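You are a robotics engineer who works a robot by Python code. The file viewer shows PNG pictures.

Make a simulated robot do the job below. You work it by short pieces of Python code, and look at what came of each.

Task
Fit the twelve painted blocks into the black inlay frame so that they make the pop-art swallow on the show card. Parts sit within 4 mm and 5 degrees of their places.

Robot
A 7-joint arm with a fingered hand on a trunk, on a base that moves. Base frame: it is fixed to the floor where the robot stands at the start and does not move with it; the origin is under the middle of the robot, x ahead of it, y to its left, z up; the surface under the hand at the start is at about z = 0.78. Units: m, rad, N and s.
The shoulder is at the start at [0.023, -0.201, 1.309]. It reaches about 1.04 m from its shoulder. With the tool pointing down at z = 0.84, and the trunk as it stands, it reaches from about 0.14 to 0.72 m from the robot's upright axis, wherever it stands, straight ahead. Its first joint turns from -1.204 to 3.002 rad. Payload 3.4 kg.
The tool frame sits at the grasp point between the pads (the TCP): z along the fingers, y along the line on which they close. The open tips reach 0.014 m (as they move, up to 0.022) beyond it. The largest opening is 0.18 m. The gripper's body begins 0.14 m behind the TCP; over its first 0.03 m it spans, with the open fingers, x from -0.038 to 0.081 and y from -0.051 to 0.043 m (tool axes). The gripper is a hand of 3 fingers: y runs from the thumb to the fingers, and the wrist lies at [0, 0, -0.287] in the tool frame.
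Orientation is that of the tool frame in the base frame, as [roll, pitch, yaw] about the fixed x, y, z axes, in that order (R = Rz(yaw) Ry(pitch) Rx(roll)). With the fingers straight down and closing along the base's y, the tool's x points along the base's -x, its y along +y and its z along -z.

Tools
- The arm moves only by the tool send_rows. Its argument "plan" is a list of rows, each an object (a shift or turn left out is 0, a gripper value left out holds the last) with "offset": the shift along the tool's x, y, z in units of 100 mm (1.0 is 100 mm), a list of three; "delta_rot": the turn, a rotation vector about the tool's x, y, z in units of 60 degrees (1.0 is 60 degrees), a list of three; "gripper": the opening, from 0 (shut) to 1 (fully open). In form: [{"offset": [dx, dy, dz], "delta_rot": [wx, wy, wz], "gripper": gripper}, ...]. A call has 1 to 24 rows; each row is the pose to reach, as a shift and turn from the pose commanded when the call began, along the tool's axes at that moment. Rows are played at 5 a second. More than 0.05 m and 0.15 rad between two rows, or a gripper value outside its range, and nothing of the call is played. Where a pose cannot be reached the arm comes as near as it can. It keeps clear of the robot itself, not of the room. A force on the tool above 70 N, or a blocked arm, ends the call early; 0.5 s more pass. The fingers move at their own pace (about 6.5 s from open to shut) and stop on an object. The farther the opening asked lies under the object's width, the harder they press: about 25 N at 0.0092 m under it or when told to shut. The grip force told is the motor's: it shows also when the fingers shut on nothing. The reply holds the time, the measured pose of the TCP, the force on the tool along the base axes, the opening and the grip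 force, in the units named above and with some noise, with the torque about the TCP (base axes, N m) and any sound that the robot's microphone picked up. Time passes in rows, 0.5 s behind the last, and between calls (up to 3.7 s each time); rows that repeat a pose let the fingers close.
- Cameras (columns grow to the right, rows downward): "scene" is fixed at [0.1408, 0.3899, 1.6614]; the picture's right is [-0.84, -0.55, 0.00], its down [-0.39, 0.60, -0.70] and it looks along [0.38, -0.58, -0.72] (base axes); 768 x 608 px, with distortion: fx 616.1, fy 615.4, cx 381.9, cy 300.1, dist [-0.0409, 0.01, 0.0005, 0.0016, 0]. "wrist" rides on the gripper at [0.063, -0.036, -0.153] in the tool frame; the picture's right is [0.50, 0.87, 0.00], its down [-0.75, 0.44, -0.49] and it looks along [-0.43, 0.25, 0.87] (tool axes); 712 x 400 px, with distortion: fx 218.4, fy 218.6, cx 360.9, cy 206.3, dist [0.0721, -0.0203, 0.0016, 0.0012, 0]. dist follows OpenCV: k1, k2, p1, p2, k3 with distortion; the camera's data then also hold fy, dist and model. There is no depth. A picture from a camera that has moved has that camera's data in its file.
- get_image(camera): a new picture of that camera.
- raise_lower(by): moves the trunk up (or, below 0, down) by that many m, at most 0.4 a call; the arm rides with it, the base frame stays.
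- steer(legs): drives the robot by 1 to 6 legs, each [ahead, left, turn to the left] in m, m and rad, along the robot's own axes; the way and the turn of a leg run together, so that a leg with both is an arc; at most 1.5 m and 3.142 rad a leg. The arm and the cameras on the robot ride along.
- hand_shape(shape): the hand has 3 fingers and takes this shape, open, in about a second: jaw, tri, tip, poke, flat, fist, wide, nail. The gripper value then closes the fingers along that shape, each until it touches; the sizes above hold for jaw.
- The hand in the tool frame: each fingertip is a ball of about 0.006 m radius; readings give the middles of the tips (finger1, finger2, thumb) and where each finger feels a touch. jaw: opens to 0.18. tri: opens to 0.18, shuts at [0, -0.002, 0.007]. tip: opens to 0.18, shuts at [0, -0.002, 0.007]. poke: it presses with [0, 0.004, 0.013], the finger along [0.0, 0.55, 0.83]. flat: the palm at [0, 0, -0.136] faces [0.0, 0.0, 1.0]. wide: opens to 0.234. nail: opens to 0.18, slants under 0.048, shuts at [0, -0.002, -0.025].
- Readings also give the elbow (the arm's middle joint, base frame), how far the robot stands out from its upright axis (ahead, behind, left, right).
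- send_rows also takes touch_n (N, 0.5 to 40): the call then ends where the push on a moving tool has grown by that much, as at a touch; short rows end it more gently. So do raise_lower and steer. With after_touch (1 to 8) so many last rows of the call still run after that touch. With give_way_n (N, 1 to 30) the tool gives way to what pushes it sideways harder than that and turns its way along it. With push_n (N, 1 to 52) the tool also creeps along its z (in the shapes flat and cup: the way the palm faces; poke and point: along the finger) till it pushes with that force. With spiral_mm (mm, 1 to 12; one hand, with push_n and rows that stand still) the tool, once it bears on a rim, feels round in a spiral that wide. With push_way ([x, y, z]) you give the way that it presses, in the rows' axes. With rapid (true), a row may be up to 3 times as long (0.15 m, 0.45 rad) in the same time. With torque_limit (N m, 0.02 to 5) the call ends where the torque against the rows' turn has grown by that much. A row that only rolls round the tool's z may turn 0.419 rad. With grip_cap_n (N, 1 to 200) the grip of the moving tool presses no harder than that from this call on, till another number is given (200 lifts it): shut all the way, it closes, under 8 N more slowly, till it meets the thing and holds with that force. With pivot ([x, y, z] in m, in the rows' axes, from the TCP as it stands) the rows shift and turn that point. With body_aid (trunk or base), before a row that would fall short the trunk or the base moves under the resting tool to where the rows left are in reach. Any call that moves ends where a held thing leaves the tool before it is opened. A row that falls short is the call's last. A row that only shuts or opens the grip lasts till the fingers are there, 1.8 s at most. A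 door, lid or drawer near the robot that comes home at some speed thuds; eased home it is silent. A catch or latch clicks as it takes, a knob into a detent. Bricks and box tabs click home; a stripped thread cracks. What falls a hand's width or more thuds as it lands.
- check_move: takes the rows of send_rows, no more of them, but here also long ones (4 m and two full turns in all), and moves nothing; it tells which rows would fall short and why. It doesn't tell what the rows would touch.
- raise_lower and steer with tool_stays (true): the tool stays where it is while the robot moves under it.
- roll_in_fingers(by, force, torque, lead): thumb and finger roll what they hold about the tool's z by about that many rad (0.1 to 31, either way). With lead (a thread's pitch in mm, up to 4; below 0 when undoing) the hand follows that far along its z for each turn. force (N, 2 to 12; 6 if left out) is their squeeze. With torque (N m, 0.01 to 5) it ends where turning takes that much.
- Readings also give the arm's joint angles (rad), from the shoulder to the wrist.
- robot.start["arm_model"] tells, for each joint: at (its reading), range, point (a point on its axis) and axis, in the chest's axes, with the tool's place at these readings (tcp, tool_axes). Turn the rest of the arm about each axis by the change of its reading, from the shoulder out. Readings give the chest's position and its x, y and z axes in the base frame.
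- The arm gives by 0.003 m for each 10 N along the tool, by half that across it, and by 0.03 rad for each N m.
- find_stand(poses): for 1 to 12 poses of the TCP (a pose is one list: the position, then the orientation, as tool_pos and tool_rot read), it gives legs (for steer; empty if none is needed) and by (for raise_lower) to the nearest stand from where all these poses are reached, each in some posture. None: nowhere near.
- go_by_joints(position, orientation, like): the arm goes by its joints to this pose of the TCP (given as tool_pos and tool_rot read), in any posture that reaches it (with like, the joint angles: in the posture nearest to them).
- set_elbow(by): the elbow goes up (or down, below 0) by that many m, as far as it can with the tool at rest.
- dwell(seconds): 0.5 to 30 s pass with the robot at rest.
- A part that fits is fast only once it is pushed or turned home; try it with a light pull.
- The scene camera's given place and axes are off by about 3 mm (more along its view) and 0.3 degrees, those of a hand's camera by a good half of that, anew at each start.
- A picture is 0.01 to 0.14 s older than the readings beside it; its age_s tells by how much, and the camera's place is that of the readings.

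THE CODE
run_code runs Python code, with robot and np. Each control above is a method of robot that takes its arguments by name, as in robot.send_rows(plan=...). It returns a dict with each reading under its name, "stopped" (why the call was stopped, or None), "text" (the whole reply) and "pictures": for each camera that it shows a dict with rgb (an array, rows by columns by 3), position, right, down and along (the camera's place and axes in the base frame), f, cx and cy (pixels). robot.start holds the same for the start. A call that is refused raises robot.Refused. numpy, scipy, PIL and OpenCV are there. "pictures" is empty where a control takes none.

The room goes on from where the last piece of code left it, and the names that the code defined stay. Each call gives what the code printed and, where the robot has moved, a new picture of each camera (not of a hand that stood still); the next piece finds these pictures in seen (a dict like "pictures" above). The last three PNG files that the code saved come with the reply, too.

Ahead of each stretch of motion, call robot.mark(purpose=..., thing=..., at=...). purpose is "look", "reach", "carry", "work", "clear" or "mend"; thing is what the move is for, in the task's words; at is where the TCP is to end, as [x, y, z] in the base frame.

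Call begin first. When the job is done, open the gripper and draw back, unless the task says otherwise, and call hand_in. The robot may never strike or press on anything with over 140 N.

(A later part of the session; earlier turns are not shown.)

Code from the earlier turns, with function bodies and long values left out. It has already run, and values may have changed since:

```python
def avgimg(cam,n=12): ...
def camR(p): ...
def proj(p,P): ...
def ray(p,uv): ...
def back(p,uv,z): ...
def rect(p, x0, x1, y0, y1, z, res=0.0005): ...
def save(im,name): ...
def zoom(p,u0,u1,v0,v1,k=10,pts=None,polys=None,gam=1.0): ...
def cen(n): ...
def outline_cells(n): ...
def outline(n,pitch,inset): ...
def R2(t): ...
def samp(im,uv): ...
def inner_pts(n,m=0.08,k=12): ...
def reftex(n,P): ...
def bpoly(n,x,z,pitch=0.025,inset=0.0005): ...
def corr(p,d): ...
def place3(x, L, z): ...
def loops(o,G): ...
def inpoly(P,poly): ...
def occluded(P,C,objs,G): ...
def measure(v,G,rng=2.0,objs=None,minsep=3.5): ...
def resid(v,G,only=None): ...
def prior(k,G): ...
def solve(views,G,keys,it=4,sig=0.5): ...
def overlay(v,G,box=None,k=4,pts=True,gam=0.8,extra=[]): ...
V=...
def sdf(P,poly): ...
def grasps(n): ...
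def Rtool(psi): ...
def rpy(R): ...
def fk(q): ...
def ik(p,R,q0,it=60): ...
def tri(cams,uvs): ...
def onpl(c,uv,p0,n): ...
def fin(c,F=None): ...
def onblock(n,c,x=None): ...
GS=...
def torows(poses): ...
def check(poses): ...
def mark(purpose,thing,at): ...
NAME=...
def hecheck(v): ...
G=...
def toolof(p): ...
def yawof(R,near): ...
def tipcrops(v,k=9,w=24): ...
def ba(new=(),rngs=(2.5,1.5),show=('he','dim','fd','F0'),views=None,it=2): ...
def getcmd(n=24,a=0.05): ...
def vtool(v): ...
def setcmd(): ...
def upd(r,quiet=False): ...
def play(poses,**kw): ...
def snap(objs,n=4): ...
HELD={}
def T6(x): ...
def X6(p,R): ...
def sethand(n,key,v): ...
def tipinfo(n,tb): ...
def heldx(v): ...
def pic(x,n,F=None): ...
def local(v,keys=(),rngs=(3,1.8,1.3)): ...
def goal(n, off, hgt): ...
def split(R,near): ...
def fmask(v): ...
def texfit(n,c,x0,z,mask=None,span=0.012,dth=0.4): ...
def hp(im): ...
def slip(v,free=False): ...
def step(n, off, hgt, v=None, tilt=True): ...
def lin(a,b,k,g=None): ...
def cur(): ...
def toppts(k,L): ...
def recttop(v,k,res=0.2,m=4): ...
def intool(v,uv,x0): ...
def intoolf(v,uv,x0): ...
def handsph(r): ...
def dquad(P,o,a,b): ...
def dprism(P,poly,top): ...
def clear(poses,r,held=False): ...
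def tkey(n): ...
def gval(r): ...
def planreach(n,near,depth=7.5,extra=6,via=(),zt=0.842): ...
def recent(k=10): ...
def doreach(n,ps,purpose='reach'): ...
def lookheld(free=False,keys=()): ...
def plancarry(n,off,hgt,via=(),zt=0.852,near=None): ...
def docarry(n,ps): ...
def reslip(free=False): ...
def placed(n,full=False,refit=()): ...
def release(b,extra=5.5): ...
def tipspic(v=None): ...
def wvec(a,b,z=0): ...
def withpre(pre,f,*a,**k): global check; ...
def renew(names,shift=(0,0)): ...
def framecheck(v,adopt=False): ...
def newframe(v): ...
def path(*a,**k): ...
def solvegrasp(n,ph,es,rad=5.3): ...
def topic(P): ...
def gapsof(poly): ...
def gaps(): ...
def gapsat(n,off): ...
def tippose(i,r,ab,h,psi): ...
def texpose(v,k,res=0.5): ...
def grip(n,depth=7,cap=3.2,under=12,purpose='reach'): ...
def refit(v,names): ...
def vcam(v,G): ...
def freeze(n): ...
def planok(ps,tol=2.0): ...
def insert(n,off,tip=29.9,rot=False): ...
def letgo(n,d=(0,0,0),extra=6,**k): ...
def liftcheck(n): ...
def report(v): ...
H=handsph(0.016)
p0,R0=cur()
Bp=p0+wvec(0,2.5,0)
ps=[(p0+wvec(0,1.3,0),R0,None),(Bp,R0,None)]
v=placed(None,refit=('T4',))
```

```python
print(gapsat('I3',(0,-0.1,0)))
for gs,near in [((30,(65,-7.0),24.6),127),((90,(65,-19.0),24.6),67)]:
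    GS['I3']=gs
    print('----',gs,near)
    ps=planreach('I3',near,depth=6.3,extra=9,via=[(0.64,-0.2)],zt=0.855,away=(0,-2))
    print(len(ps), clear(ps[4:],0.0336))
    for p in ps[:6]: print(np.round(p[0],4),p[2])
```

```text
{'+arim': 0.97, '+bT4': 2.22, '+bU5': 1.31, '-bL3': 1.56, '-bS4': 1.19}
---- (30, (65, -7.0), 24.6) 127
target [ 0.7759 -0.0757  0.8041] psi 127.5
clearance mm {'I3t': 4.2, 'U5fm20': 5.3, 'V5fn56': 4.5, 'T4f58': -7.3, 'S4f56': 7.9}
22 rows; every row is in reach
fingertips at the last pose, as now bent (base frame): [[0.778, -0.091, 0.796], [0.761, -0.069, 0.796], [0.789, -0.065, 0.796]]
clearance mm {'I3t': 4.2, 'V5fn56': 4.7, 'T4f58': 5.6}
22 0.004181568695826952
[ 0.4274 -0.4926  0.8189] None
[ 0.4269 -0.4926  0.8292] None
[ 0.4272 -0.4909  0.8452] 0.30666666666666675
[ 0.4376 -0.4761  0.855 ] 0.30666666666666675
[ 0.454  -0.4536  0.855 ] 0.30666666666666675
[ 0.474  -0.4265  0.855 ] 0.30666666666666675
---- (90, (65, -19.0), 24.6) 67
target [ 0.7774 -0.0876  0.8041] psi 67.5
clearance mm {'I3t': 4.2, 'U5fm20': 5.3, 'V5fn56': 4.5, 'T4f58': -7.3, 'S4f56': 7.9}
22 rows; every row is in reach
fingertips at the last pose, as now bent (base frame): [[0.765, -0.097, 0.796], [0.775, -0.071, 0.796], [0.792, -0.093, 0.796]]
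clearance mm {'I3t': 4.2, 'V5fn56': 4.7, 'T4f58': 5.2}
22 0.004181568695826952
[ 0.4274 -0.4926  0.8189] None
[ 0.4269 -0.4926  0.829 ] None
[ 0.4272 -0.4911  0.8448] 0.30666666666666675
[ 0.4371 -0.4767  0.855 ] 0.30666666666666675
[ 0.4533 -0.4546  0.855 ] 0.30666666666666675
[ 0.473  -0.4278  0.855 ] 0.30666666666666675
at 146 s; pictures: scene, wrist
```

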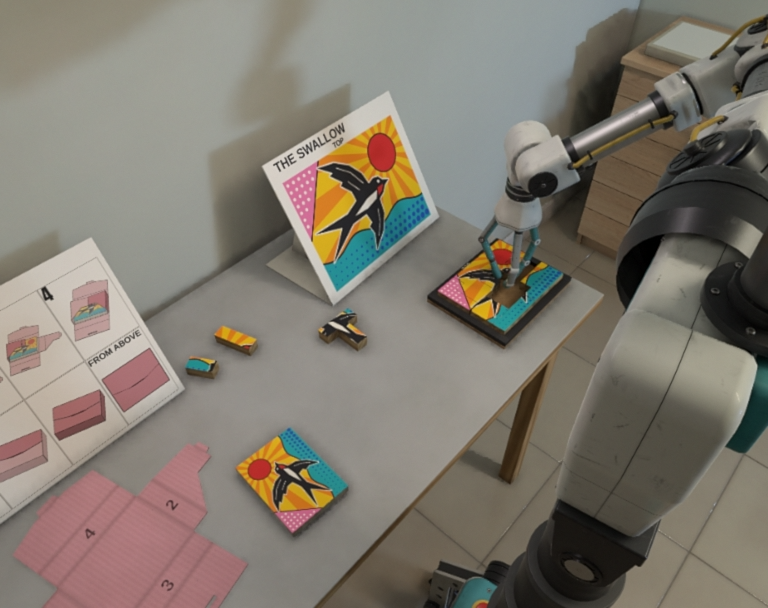

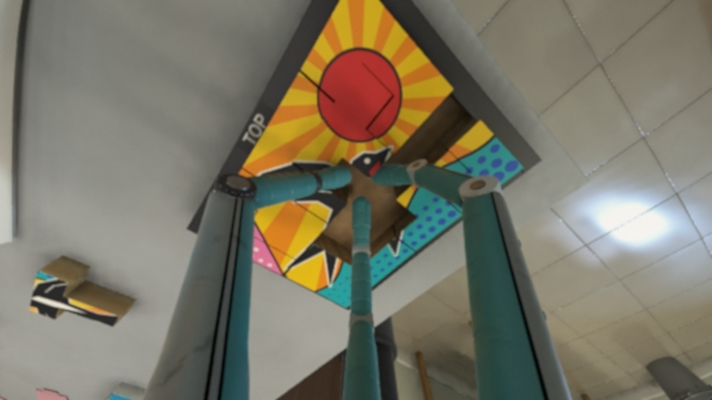

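```python
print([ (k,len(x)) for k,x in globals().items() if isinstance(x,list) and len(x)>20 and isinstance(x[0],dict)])
for k,x in list(globals().items()):
    if isinstance(x,list) and len(x)>20 and isinstance(x[0],dict):
        print(k, list(x[-1].keys()))
        for w in x[-26:]:
            try:
                p_,R_=vtool(w)[:2]
                print(w.get('id',w.get('key')), np.round(p_,3), round(np.degrees(np.arctan2(-R_[1,0],-R_[0,0])),1))
            except Exception as e: print(e); break
```

```text
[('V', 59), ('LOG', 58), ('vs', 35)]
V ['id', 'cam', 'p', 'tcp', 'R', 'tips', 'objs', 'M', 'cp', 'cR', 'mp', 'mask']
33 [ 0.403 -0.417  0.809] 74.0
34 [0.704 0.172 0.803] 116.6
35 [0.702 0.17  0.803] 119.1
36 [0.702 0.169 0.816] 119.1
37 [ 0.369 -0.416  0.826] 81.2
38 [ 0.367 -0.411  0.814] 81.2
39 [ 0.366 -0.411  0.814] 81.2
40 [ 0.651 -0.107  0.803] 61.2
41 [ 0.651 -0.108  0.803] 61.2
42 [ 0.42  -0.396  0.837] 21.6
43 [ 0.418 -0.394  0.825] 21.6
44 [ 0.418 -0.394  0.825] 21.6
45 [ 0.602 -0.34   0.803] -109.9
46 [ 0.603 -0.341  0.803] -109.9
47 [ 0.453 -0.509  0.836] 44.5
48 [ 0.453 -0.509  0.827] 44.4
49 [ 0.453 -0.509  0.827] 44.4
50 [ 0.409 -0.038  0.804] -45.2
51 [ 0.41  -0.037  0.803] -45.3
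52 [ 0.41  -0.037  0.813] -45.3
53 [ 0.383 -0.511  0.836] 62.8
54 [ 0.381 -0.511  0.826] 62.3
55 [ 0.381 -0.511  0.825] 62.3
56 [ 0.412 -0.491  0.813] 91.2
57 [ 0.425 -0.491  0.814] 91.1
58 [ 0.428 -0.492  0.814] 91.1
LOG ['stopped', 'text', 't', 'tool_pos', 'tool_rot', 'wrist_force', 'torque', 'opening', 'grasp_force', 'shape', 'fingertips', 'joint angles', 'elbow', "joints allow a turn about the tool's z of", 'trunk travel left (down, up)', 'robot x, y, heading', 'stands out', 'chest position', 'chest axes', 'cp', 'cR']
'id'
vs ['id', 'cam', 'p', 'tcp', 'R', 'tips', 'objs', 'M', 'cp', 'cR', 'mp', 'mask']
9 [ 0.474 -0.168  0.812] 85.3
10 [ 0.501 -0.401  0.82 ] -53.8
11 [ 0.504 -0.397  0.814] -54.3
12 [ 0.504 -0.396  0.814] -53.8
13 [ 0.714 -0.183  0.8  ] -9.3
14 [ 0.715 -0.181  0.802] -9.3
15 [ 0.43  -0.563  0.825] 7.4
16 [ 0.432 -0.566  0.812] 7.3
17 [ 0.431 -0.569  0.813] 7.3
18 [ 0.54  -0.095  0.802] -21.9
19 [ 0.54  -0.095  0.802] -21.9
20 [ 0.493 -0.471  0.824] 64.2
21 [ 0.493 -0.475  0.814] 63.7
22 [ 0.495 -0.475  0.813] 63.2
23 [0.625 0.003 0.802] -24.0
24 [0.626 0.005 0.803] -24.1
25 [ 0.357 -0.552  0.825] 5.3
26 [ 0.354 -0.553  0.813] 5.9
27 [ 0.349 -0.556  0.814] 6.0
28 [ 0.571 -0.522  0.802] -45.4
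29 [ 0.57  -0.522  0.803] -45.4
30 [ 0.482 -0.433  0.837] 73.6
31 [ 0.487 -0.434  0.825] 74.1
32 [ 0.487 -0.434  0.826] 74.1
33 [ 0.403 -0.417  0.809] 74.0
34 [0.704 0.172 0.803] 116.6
at 146 s; pictures: none, as the robot has not moved
```

```python
GS['I3']=(30,(65,-7.0),24.6)
ps=planreach('I3',7,depth=6.3,extra=9,via=[(0.64,-0.19)],zt=0.855,away=(0,-4))
c=clear(ps[4:],0.0336)
if c>0.003:
    v=doreach('I3',ps); freeze('I3')
```

```text
target [ 0.7759 -0.0757  0.8041] psi 7.5
clearance mm {'I3t': 4.2, 'U5fm20': 5.4, 'V5fn56': 4.5, 'T4f58': -7.3, 'S4f56': 7.8}
22 rows; every row is in reach
fingertips at the last pose, as now bent (base frame): [[0.761, -0.069, 0.796], [0.789, -0.065, 0.796], [0.778, -0.091, 0.796]]
clearance mm {'I3t': 4.2, 'V5fn56': 4.7, 'T4f58': 5.1}
t: 151.0 | tool_pos: [0.7767, -0.0736, 0.8036] | tool_rot: [3.139, -0.002, -3.008] | wrist_force: [-0.1, 0.7, -1.2] | torque: [-0.03, 0.03, 0.01] | opening: 0.0549 | grasp_force: 0.1 | fingertips: [[0.0289, 0.0175, 0.0067], [-0.0293, 0.0166, 0.007], [-0.0008, -0.0343, 0.0075]] | joint angles: [1.08, 0.278, -1.278, 1.157, 1.072, -1.503, -0.878] | meas-cmd [ 0.8  2.1 -0.5] [2. 2. 2.] | stopped: None
cam-tool minus reading mm [-0.04 -2.1   0.33] rot mrad [-4.8 -1.2 -2.9]
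rms 0.133 N 41540
   he [ 0.27  0.8   1.08  0.94  1.26 -1.17] +- [0.09 0.1  0.1  0.22 0.24 0.29]
   dim [780.4   22.    26.01   0.39] +- [0.03 0.02 0.01 0.01]
   I3t [776.7  -81.66 131.63] +- [0.15 0.14 1.4 ]
   v59 [-0.07  0.62 -0.51  0.75  0.27  0.12] +- [0.18 0.19 0.26 1.39 1.46 1.21]
tips in block (picture mm) [[36.9, 11.1, -5.7], [95.1, 10.1, -6.1], [66.5, -40.8, -6.4]] dist [11.5 10.5 15.2]
centre err mm [0.68 0.64] tilt [-1.8  1.4  0. ]
at 151 s; pictures: scene, wrist, a.png
```

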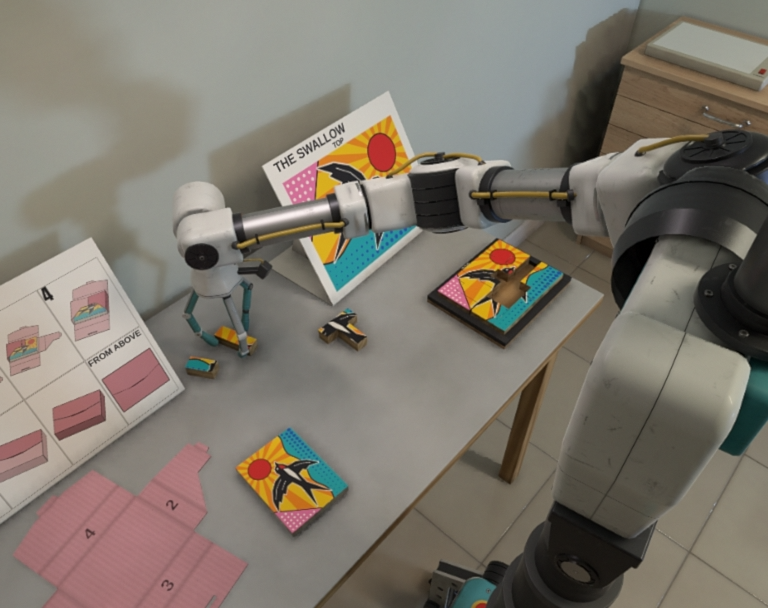

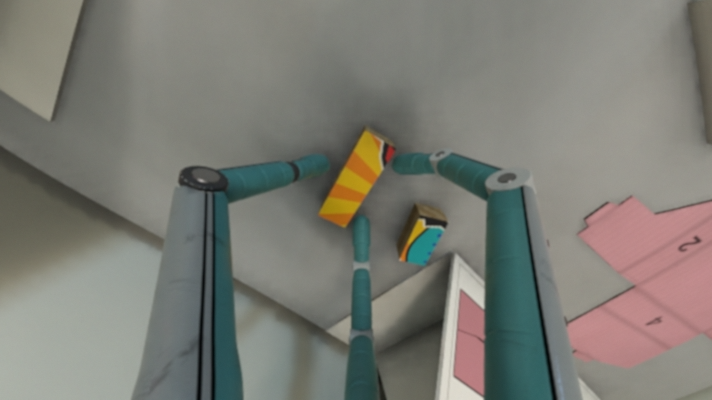

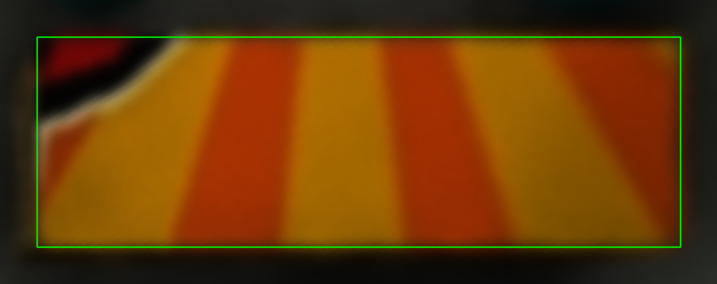

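```python
grip('I3',depth=6.5)
ps=plancarry('I3',(0,-0.1,0),25.5,zt=0.85,via=[(0.64,-0.19)],near=-99)
print(len(ps))
```

```text
t: 152.2 | tool_pos: [0.7761, -0.0778, 0.8041] | tool_rot: [3.139, -0.002, -3.008] | wrist_force: [-0.8, -0.8, 0.3] | torque: [0.01, 0.02, 0.01] | opening: 0.0322 | grasp_force: 2.8 | fingertips: [[0.0166, 0.0108, 0.006], [-0.0183, 0.012, 0.0072], [0.0, -0.0234, 0.007]] | touch: [[0.0169, 0.0069, 0.0055], [-0.0179, 0.0071, 0.0069], [0.0004, -0.018, 0.007]] | joint angles: [1.077, 0.283, -1.278, 1.164, 1.07, -1.503, -0.876] | meas-cmd [ 0.9 -1.4  0.5] [2. 2. 2.] | stopped: None
cam-tool minus reading mm [-1.53  0.89 -0.97] rot mrad [-5.3 -3.4 -0.3]
local rms 0.092 N 85 [ 0.68 -0.44  0.09  1.2   1.21 -0.12] +- [0.21 0.29 0.4  1.46 1.47 1.44]
moved by grip mm/mrad [ 0.16 -1.05 12.54] +- [ 0.26  0.39 14.06] res 1.5
  6dof [ 0.    0.03  0.78 -0.03  1.22  0.99] +- [ 0.57  0.72 16.88  1.57 37.08 28.33] res 1.5
tips in block (picture mm) [[47.7, 3.5, -5.2], [82.6, 4.3, -6.4], [63.9, -30.9, -6.1]] dist [3.9 4.7 5.3]
to [ 0.4117 -0.5375  0.8378] -99.5
clearance mm {'held-U5fm20': 4.9, 'held-L3f27': 5.0, 'held-T4f58': 5.2, 'held-S4f56': 4.9}
24 rows; every row is in reach
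fingertips at the last pose, as now bent (base frame): [[0.426, -0.522, 0.831], [0.421, -0.557, 0.83], [0.389, -0.533, 0.83]]
24
at 152 s; pictures: scene, wrist, b.png
```

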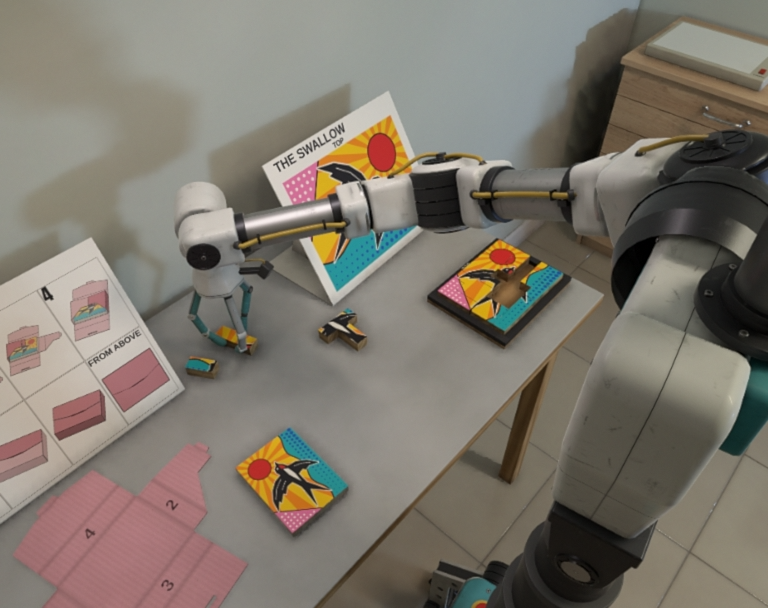

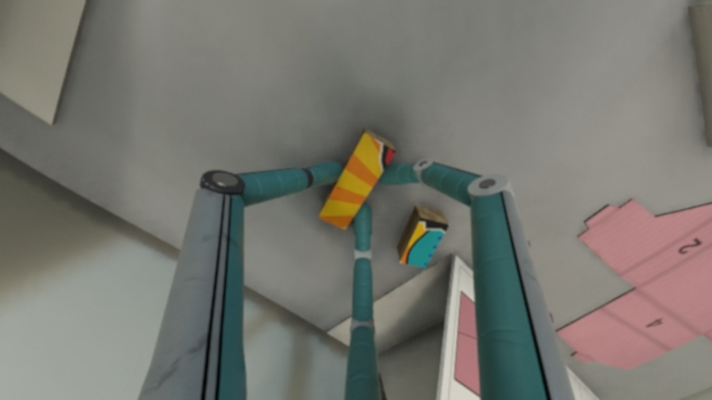

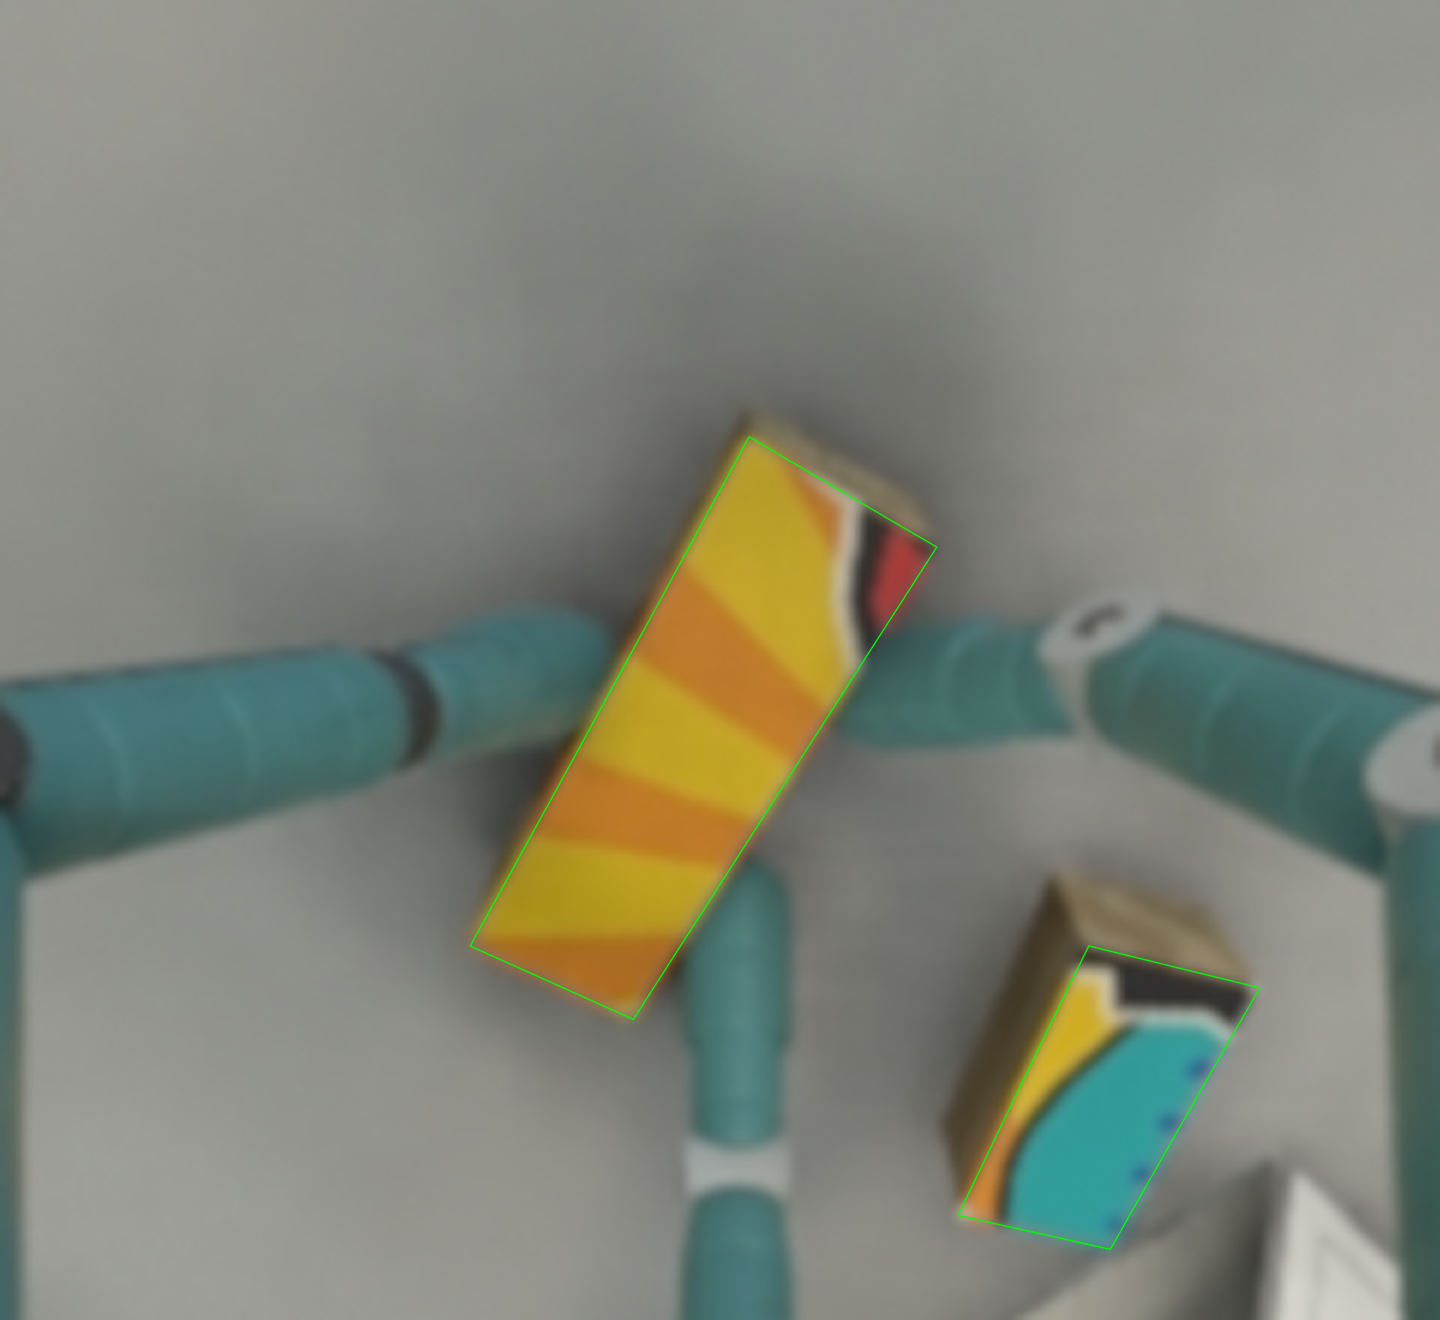

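```python
v=V[-1]
print(v['id'],v['objs'])
print({k:(np.round(x,4) if isinstance(x,np.ndarray) and x.size<10 else type(x)) for k,x in HELD.items()})
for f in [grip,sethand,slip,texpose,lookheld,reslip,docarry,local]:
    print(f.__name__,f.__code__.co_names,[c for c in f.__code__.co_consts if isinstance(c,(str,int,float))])
```

```text
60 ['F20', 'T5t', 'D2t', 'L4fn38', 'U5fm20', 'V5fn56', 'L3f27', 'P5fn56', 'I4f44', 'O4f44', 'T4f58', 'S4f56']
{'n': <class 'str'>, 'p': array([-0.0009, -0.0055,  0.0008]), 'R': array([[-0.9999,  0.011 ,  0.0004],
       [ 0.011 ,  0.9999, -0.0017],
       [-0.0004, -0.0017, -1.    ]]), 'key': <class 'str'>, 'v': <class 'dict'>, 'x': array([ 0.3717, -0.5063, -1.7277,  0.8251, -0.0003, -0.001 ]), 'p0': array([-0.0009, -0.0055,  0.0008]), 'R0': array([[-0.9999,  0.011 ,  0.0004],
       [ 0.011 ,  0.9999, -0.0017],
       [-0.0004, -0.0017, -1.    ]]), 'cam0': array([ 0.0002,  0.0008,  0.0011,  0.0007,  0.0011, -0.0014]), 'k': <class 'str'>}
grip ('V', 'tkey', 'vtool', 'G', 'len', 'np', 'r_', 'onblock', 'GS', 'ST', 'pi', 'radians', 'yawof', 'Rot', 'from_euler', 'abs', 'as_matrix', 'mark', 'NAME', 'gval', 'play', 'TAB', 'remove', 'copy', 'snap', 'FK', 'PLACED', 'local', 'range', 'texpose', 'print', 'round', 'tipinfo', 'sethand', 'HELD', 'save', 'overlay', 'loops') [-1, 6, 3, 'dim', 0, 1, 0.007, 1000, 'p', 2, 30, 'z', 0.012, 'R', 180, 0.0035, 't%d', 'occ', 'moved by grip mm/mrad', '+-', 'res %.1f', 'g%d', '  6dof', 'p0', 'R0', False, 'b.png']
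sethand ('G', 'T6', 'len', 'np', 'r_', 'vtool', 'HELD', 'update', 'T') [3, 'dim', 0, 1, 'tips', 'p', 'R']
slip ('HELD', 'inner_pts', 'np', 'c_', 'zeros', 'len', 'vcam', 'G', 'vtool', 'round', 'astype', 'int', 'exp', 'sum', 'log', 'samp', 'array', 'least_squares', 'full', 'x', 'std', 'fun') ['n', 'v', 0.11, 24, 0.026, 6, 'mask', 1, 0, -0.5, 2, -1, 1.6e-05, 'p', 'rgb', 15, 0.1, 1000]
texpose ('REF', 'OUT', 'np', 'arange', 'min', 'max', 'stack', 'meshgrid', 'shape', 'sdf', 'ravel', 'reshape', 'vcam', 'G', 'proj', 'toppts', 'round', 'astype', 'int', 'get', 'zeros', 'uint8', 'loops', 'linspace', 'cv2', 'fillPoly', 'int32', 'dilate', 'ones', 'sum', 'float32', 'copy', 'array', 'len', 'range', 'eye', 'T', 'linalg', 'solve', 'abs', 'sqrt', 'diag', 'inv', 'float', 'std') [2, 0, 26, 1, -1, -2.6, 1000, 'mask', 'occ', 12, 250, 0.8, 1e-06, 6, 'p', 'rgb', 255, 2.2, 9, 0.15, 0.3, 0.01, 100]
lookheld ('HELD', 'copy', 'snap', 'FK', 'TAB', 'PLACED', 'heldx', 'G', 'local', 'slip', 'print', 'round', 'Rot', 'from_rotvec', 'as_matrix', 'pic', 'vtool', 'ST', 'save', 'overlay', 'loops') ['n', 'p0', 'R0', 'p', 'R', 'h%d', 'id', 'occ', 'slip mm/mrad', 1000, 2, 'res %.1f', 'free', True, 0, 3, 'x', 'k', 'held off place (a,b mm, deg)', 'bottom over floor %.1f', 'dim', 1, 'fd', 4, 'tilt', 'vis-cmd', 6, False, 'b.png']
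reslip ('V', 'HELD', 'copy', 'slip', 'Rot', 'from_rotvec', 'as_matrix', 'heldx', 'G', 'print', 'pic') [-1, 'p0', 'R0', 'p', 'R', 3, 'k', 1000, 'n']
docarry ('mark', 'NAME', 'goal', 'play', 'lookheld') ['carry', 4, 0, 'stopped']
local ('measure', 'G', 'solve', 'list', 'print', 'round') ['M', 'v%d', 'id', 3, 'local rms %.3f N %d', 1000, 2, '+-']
at 152 s; pictures: none, as the robot has not moved
```

```python
print([k for k in G if k.startswith('I3')], HELD['key'], v.get('occ'))
kg=HELD['key']; print(G[kg])
k='I3te60'; G[k]=G[kg][:3].copy()
oc=v.get('occ'); ob=list(v['objs'])
v['objs']=ob+[k]; v['occ']=[]
local(v,keys=(k,))
print((G[k]-G[kg][:3])*1000, (G[k]-G['I3t'][:3])*1000, G['I3t'])
save(overlay(v,G,box=(290,430,110,250),k=8),'b.png')
im1=recttop(v,k); im0=recttop(V[-2],[o for o in V[-2]['objs'] if o.startswith('I3')][0])
save(np.vstack([im0,im1]),'a.png')
```

```text
['I3t', 'I3r', 'I3t60', 'I3g61'] I3t60 ['I3t60']
[ 0.7769 -0.0827  0.1442]
local rms 0.105 N 134 [ 0.73 -0.35 -0.05  1.27  1.33 -0.14] +- [0.19 0.22 0.28 1.44 1.45 1.44]
[ 0.0403 -0.0853 -1.9474] [ 0.202  -1.1359 10.5971] [ 0.7767 -0.0817  0.1316]
Traceback (most recent call last):
  File "code88", line 10, in <module>
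    save(np.vstack([im0,im1]),'a.png')
    ~~~~^^^^^^^^^^^^^^^^^^^^^^^^^^^^^^
  File "code2", line 32, in save
    def save(im,name): Image.fromarray(np.clip(im,0,255).astype(np.uint8)).save(name)
                       ~~~~~~~~~~~~~~~^^^^^^^^^^^^^^^^^^^^^^^^^^^^^^^^^^^^
TypeError: Cannot handle this data type: (1, 1, 430, 3), |u1
at 152 s; pictures: b.png
```

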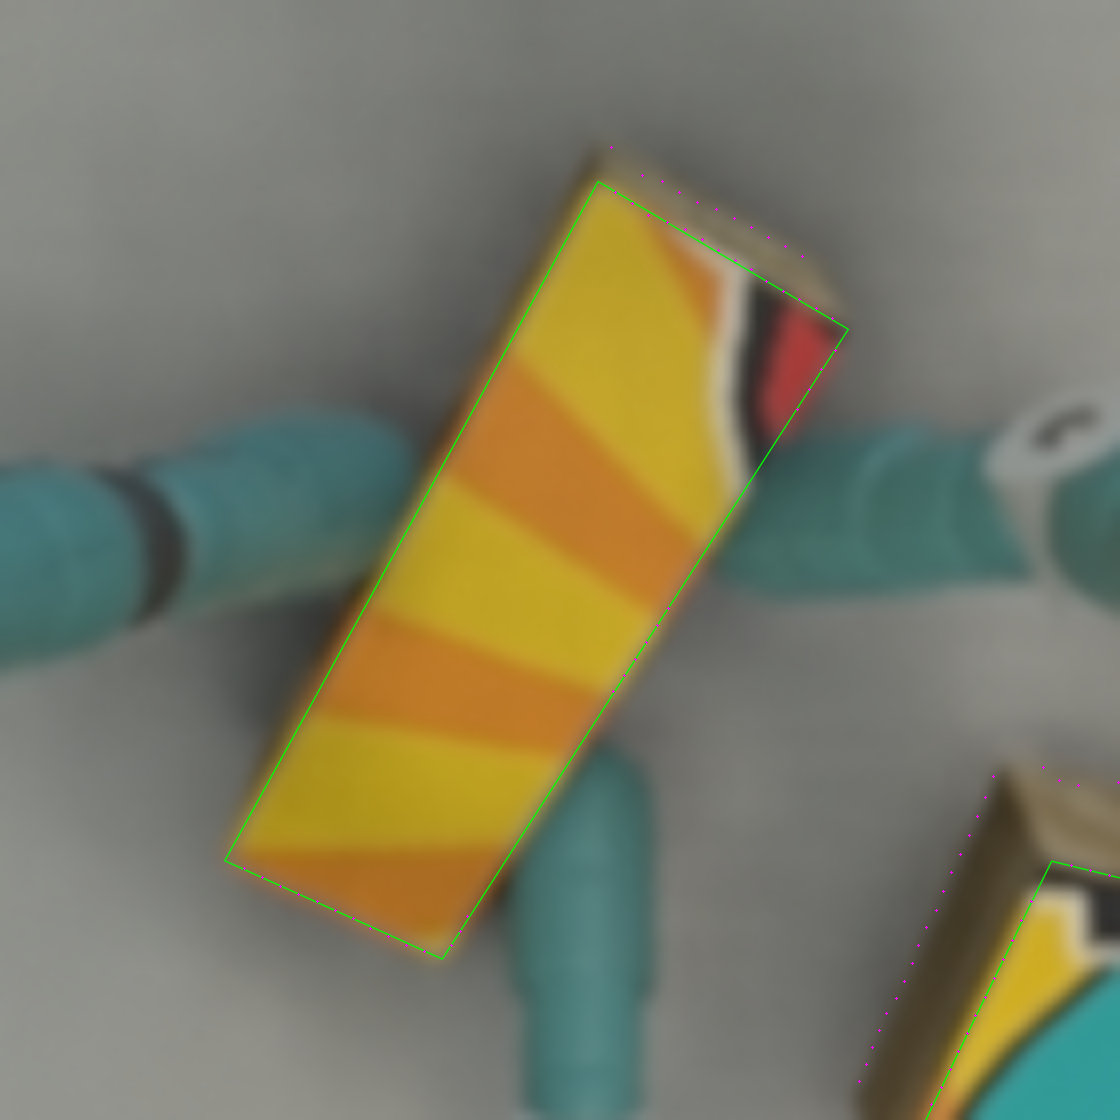

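```python
v['objs']=ob; v['occ']=oc; del G[k]
local(v)
v=docarry('I3',ps)
gaps(); report(v)
```

```text
local rms 0.092 N 85 [ 0.68 -0.44  0.09  1.2   1.21 -0.12] +- [0.21 0.29 0.4  1.46 1.47 1.44]
t: 158.3 | tool_pos: [0.4115, -0.5366, 0.8393] | tool_rot: [-3.137, -0.006, 1.404] | wrist_force: [0.0, 0.0, -1.1] | torque: [-0.03, -0.01, -0.01] | opening: 0.0322 | grasp_force: 3.0 | fingertips: [[0.0172, 0.012, 0.0066], [-0.0176, 0.0115, 0.007], [0.0002, -0.0229, 0.0078]] | touch: [[0.0177, 0.006, 0.0071], [-0.0179, 0.0063, 0.0071], [-0.0001, -0.0186, 0.0061]] | joint angles: [0.374, 1.765, -1.058, 2.119, 1.351, -0.895, 0.656] | meas-cmd [-0.2  0.9  1.5] [ 6.  2. -2.] | stopped: None
cam-tool minus reading mm [ 1.2   0.16 -2.99] rot mrad [-0.2  2.6  1.3]
local rms 0.112 N 539 [-1.67 -0.49  1.12 -1.56 -2.1  -0.18] +- [0.06 0.08 0.07 0.74 0.86 0.46]
slip mm/mrad [ 0.02 -0.53 -0.15  0.06  7.53  4.14] res 2.1 free [ 0.23 -0.28 -0.67  0.47 13.68  7.8 ]
held off place (a,b mm, deg) [-0.44 -1.42  0.2 ] bottom over floor 26.2 tilt [11.6  1.2] vis-cmd [-0.7   0.57 -0.36]
gaps now {'+arim': 1.61, '+bT4': 3.63, '+bU5': 2.55, '-bL3': 0.25, '-bS4': -0.31}
  L4fn38 [-0.7   0.78 -0.05] 48 (array([-0.85,  0.79,  0.02]), 2.2)
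  U5fm20 [ 0.72  0.47 -0.05] 37 (array([ 0.69,  0.44, -0.16]), 3.6)
  V5fn56 [-0.38  0.61 -0.3 ] 41 (array([-0.23,  0.64, -0.05]), 4.0)
  L3f27 [ 0.79 -0.92  0.06] 25 (array([ 0.76, -0.72, -0.14]), 3.9)
  P5fn56 [-0.57  0.72  0.05] 40 (array([-0.42,  0.63, -0.09]), 1.8)
  I4f44 [-0.34 -0.53  0.27] 21 (array([-0.41, -0.67,  0.36]), 3.3)
  O4f44 [-0.18 -0.93  0.45] 28 None
  T4f58 [ 0.88  1.4  -0.22] 36 (array([ 0.81,  1.46, -0.3 ]), 4.7)
  S4f56 [ 0.52 -0.76 -0.99] 46 (array([ 0.66, -0.81, -1.1 ]), 3.0)
at 158 s; pictures: scene, wrist, b.png
```

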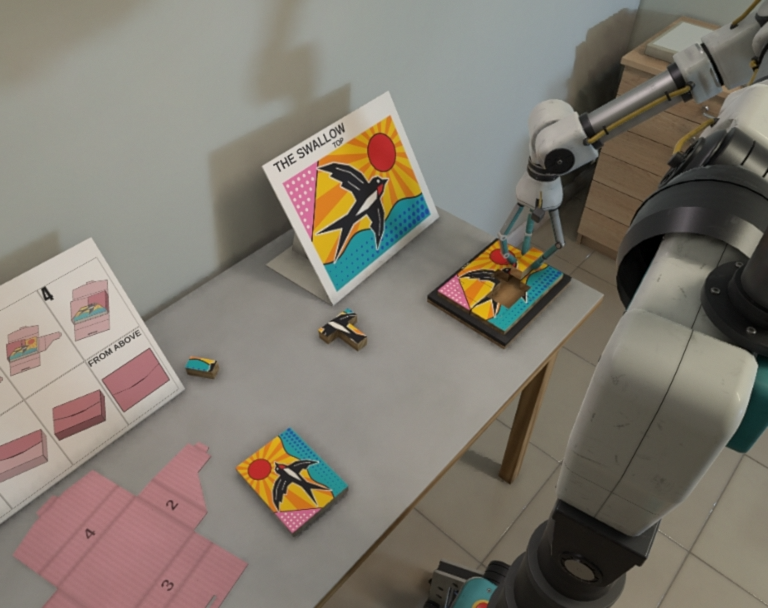

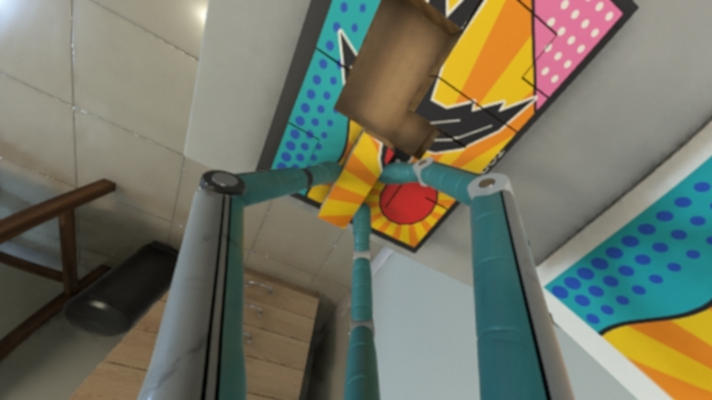

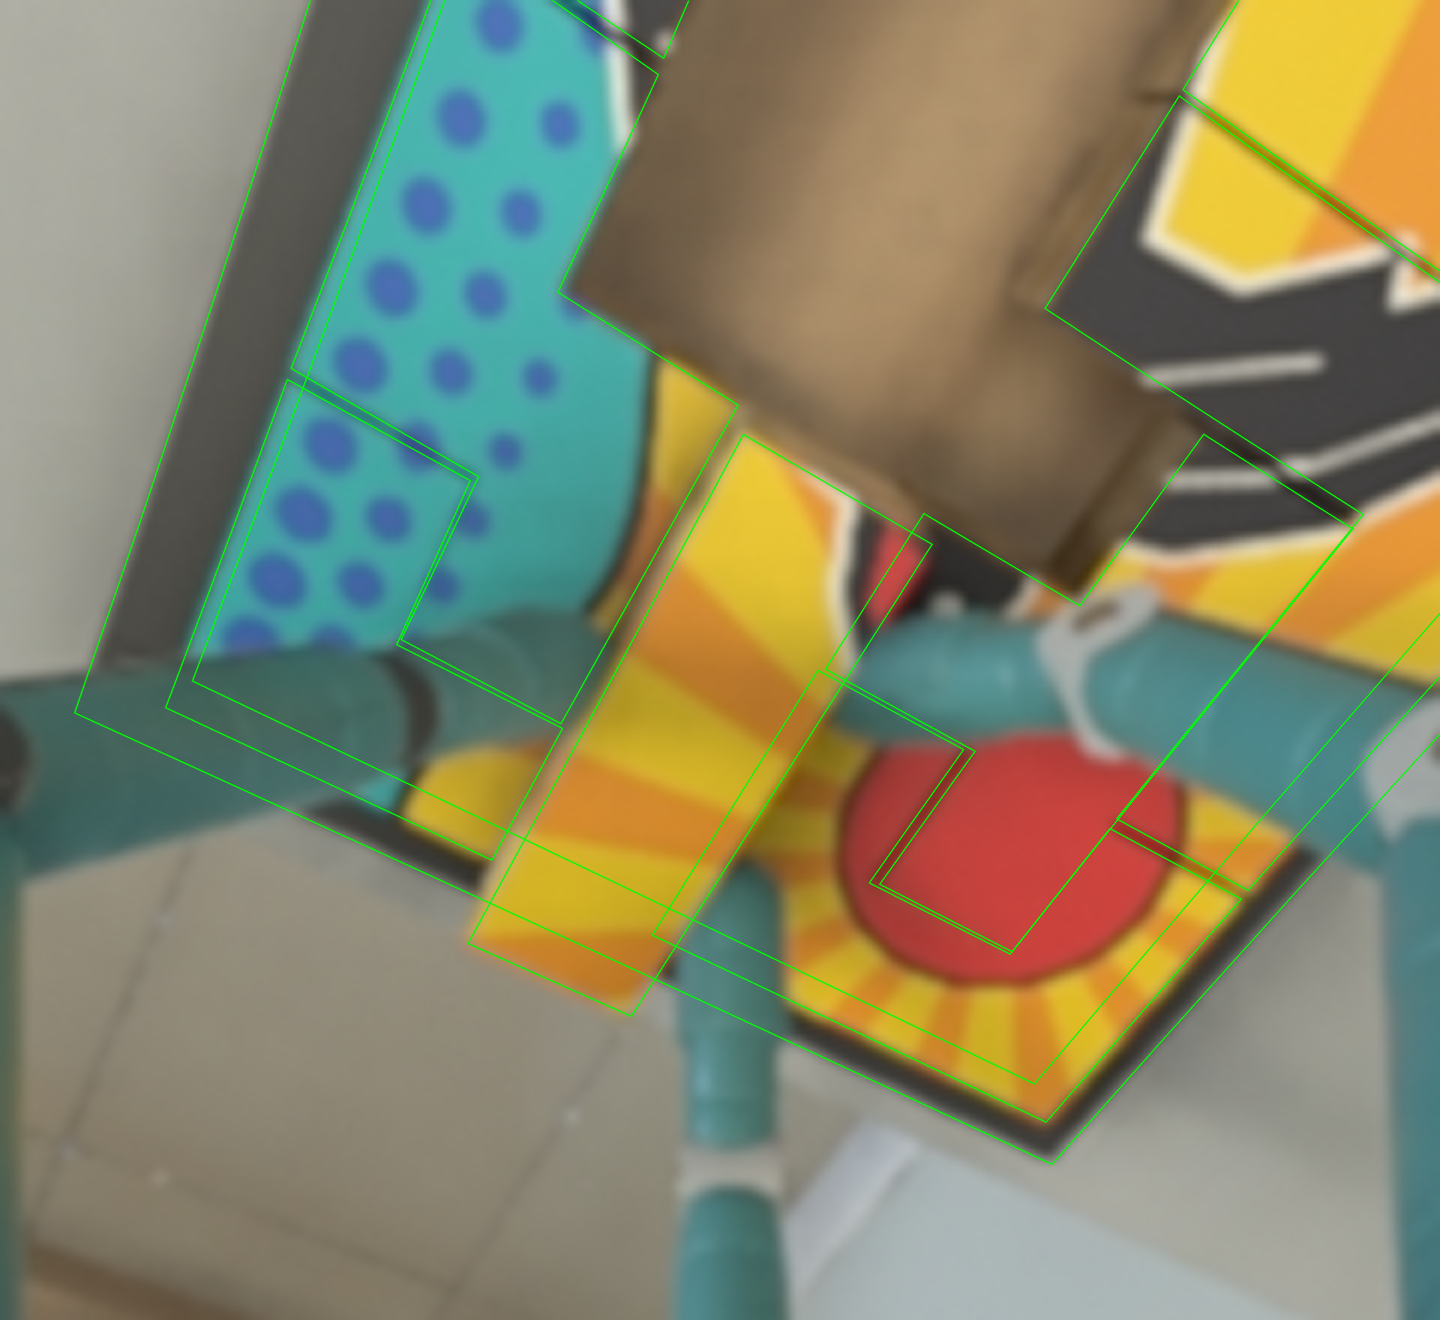

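```python
ok=insert('I3',(0.1,0.1,0),tip=29.5,rot=False)
print(ok); gaps(); print(tipspic())
```

```text
t: 159.5 | tool_pos: [0.4131, -0.5381, 0.8248] | tool_rot: [-3.136, -0.007, 1.404] | wrist_force: [0.2, -0.2, -0.1] | torque: [-0.01, 0.01, 0.0] | opening: 0.0322 | grasp_force: 3.1 | fingertips: [[0.0172, 0.012, 0.0066], [-0.0176, 0.0115, 0.007], [0.0002, -0.0229, 0.0078]] | touch: [[0.0169, 0.0058, 0.0073], [-0.0175, 0.0055, 0.0069], [-0.0003, -0.0189, 0.0067]] | joint angles: [0.363, 1.74, -1.065, 2.096, 1.332, -0.888, 0.66] | meas-cmd [-0.   0.2 -1. ] [ 7.  3. -2.] | stopped: None
cam-tool minus reading mm [-0.93 -0.64  0.24] rot mrad [-3.   1.  -0.9]
local rms 0.114 N 562 [ 0.28  0.9   0.33  0.28 -0.98  2.07] +- [0.05 0.07 0.07 0.69 0.77 0.47]
slip mm/mrad [ 0.04 -0.53 -0.16  0.1   8.41  3.79] res 2.2 free [ 0.32 -0.14 -0.91  2.2  16.08 10.22]
held off place (a,b mm, deg) [0.26 0.14 0.19] bottom over floor 14.1 tilt [12.7  1.4] vis-cmd [-0.69  0.43 -0.45]
gaps now {'+arim': 0.94, '+bT4': 2.08, '+bU5': 1.01, '-bL3': 1.79, '-bS4': 1.24}
[[ 47.3   5.4  30.5]
 [ 82.1   4.5  30. ]
 [ 63.9 -29.7  29.4]]
True
gaps now {'+arim': 0.94, '+bT4': 2.08, '+bU5': 1.01, '-bL3': 1.79, '-bS4': 1.24}
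[[ 47.311    5.3632  30.51  ]
 [ 82.1009   4.4612  29.9631]
 [ 63.9041 -29.7356  29.4178]]
at 160 s; pictures: scene, wrist, b.png
```

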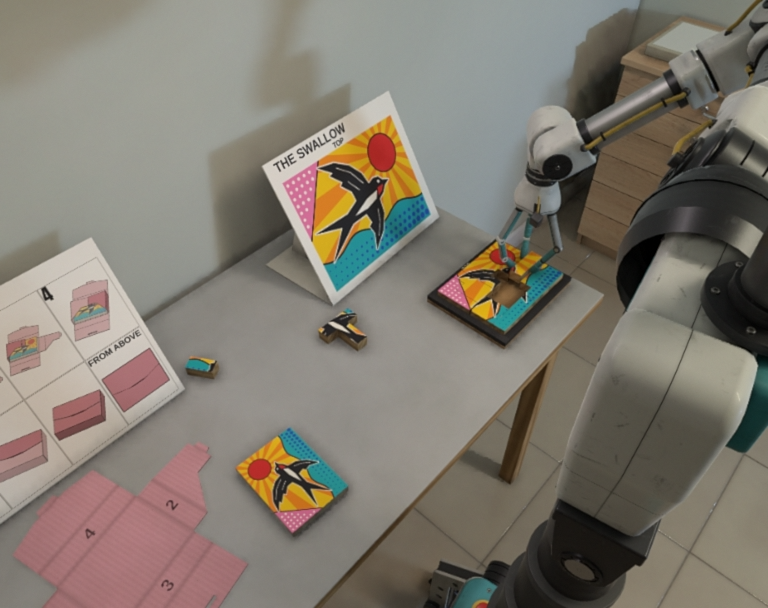

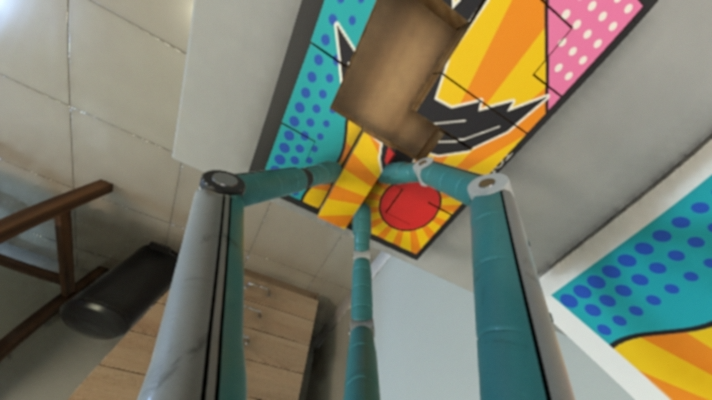

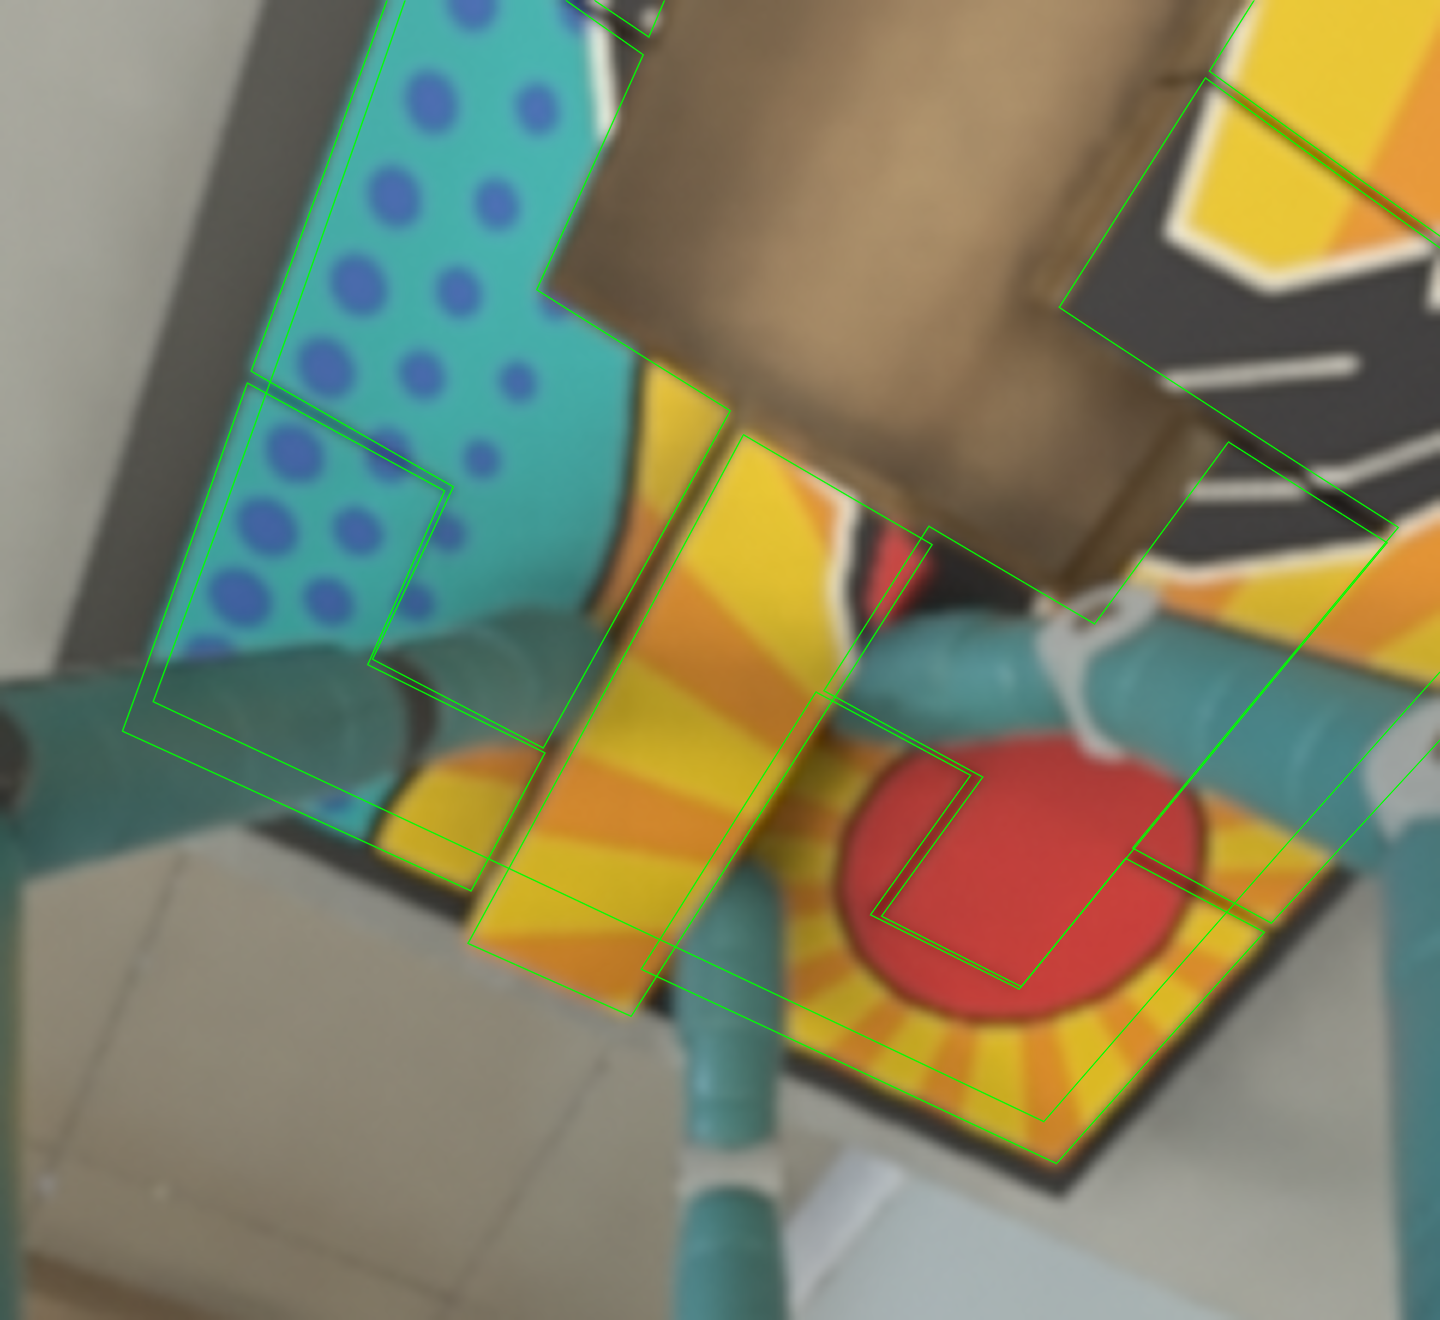

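```python
v=letgo('I3',(0,0,0))
```

```text
t: 160.9 | tool_pos: [0.4134, -0.5383, 0.8247] | tool_rot: [-3.136, -0.005, 1.406] | wrist_force: [-0.5, 0.8, -0.4] | mean force: [-0.07, 0.03, -0.2] | torque: [0.04, -0.02, -0.01] | opening: 0.042 | grasp_force: 0.0 | fingertips: [[0.0228, 0.0141, 0.0071], [-0.0239, 0.0137, 0.0079], [-0.0002, -0.028, 0.0084]] | joint angles: [0.363, 1.738, -1.065, 2.096, 1.33, -0.888, 0.66] | meas-cmd [ 0.3 -0.  -1.1] [5. 3. 0.] | stopped: None
cam-tool minus reading mm [-0.96 -0.61  0.28] rot mrad [-1.5  0.3 -2.7]
local rms 0.119 N 598 [ 0.28  0.82  0.15  0.48 -1.39  1.79] +- [0.05 0.07 0.06 0.69 0.78 0.48]
L4fn38 kept  [-0.7   0.78 -0.05] 48 | paint (array([-0.8 ,  0.78,  0.  ]), array([0.13, 0.19, 0.45]), 2.4)
U5fm20 kept  [ 0.72  0.47 -0.05] 39 | paint (array([ 0.76,  0.65, -0.1 ]), array([0.11, 0.11, 0.29]), 3.5)
V5fn56 kept  [-0.38  0.61 -0.3 ] 45 | paint (array([-0.14,  0.6 , -0.09]), array([0.07, 0.06, 0.11]), 4.7)
L3f27 kept  [ 0.79 -0.92  0.06] 28 | paint (array([ 0.63, -1.  ,  0.  ]), array([0.12, 0.2 , 0.42]), 3.4)
P5fn56 kept  [-0.57  0.72  0.05] 45 | paint (array([-0.35,  0.62, -0.08]), array([0.07, 0.09, 0.25]), 2.1)
I4f44 kept  [-0.34 -0.53  0.27] 17 | paint (array([-0.34, -0.73,  0.4 ]), array([0.52, 0.11, 0.7 ]), 2.9)
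O4f44 kept  [-0.18 -0.93  0.45] 24 | paint None
T4f58 kept  [ 0.88  1.4  -0.22] 36 | paint (array([-0.3 ,  3.02, -0.22]), array([0.53, 0.25, 0.6 ]), 5.1)
S4f56 kept  [ 0.52 -0.76 -0.99] 49 | paint (array([ 0.69, -0.78, -1.09]), array([0.07, 0.12, 0.21]), 2.9)
I3f63 edges [-1.01  0.06 -0.6 ] 32 | paint (array([-1.01,  0.15,  0.09]), array([0.35, 0.24, 0.72]), 2.4)
rms 0.132 N 43324
   he [ 0.23  0.77  1.07  1.01  1.17 -1.15] +- [0.09 0.09 0.09 0.22 0.24 0.29]
   dim [780.4   22.01  26.01   0.39] +- [0.03 0.02 0.01 0.01]
   fd [104.6   78.6   13.8   18.73   7.88] +- [0.03 0.02 0.02 0.04 0.03]
   F20 [  429.05  -475.24 -1724.9 ] +- [0.03 0.04 0.27]
   v63 [ 0.32  0.78  0.15  0.72 -1.13  1.79] +- [0.1  0.11 0.1  0.73 0.83 0.53]
{'L4fn38': [-0.71, 0.8, -0.04], 'U5fm20': [0.72, 0.48, -0.05], 'V5fn56': [-0.37, 0.65, -0.34], 'L3f27': [0.8, -0.9, 0.06], 'P5fn56': [-0.57, 0.69, 0.05], 'I4f44': [-0.35, -0.52, 0.27], 'O4f44': [-0.2, -0.93, 0.54], 'T4f58': [0.91, 1.38, -0.15], 'S4f56': [0.61, -0.72, -1.03], 'I3f63': [-1.01, 0.16, -0.16]}
seat check 6dof [0.01 0.05 6.79 0.21 8.38 0.53] +- [ 0.56  0.59 15.42  1.55 28.38 36.93]
at 161 s; pictures: scene, wrist, b.png
```

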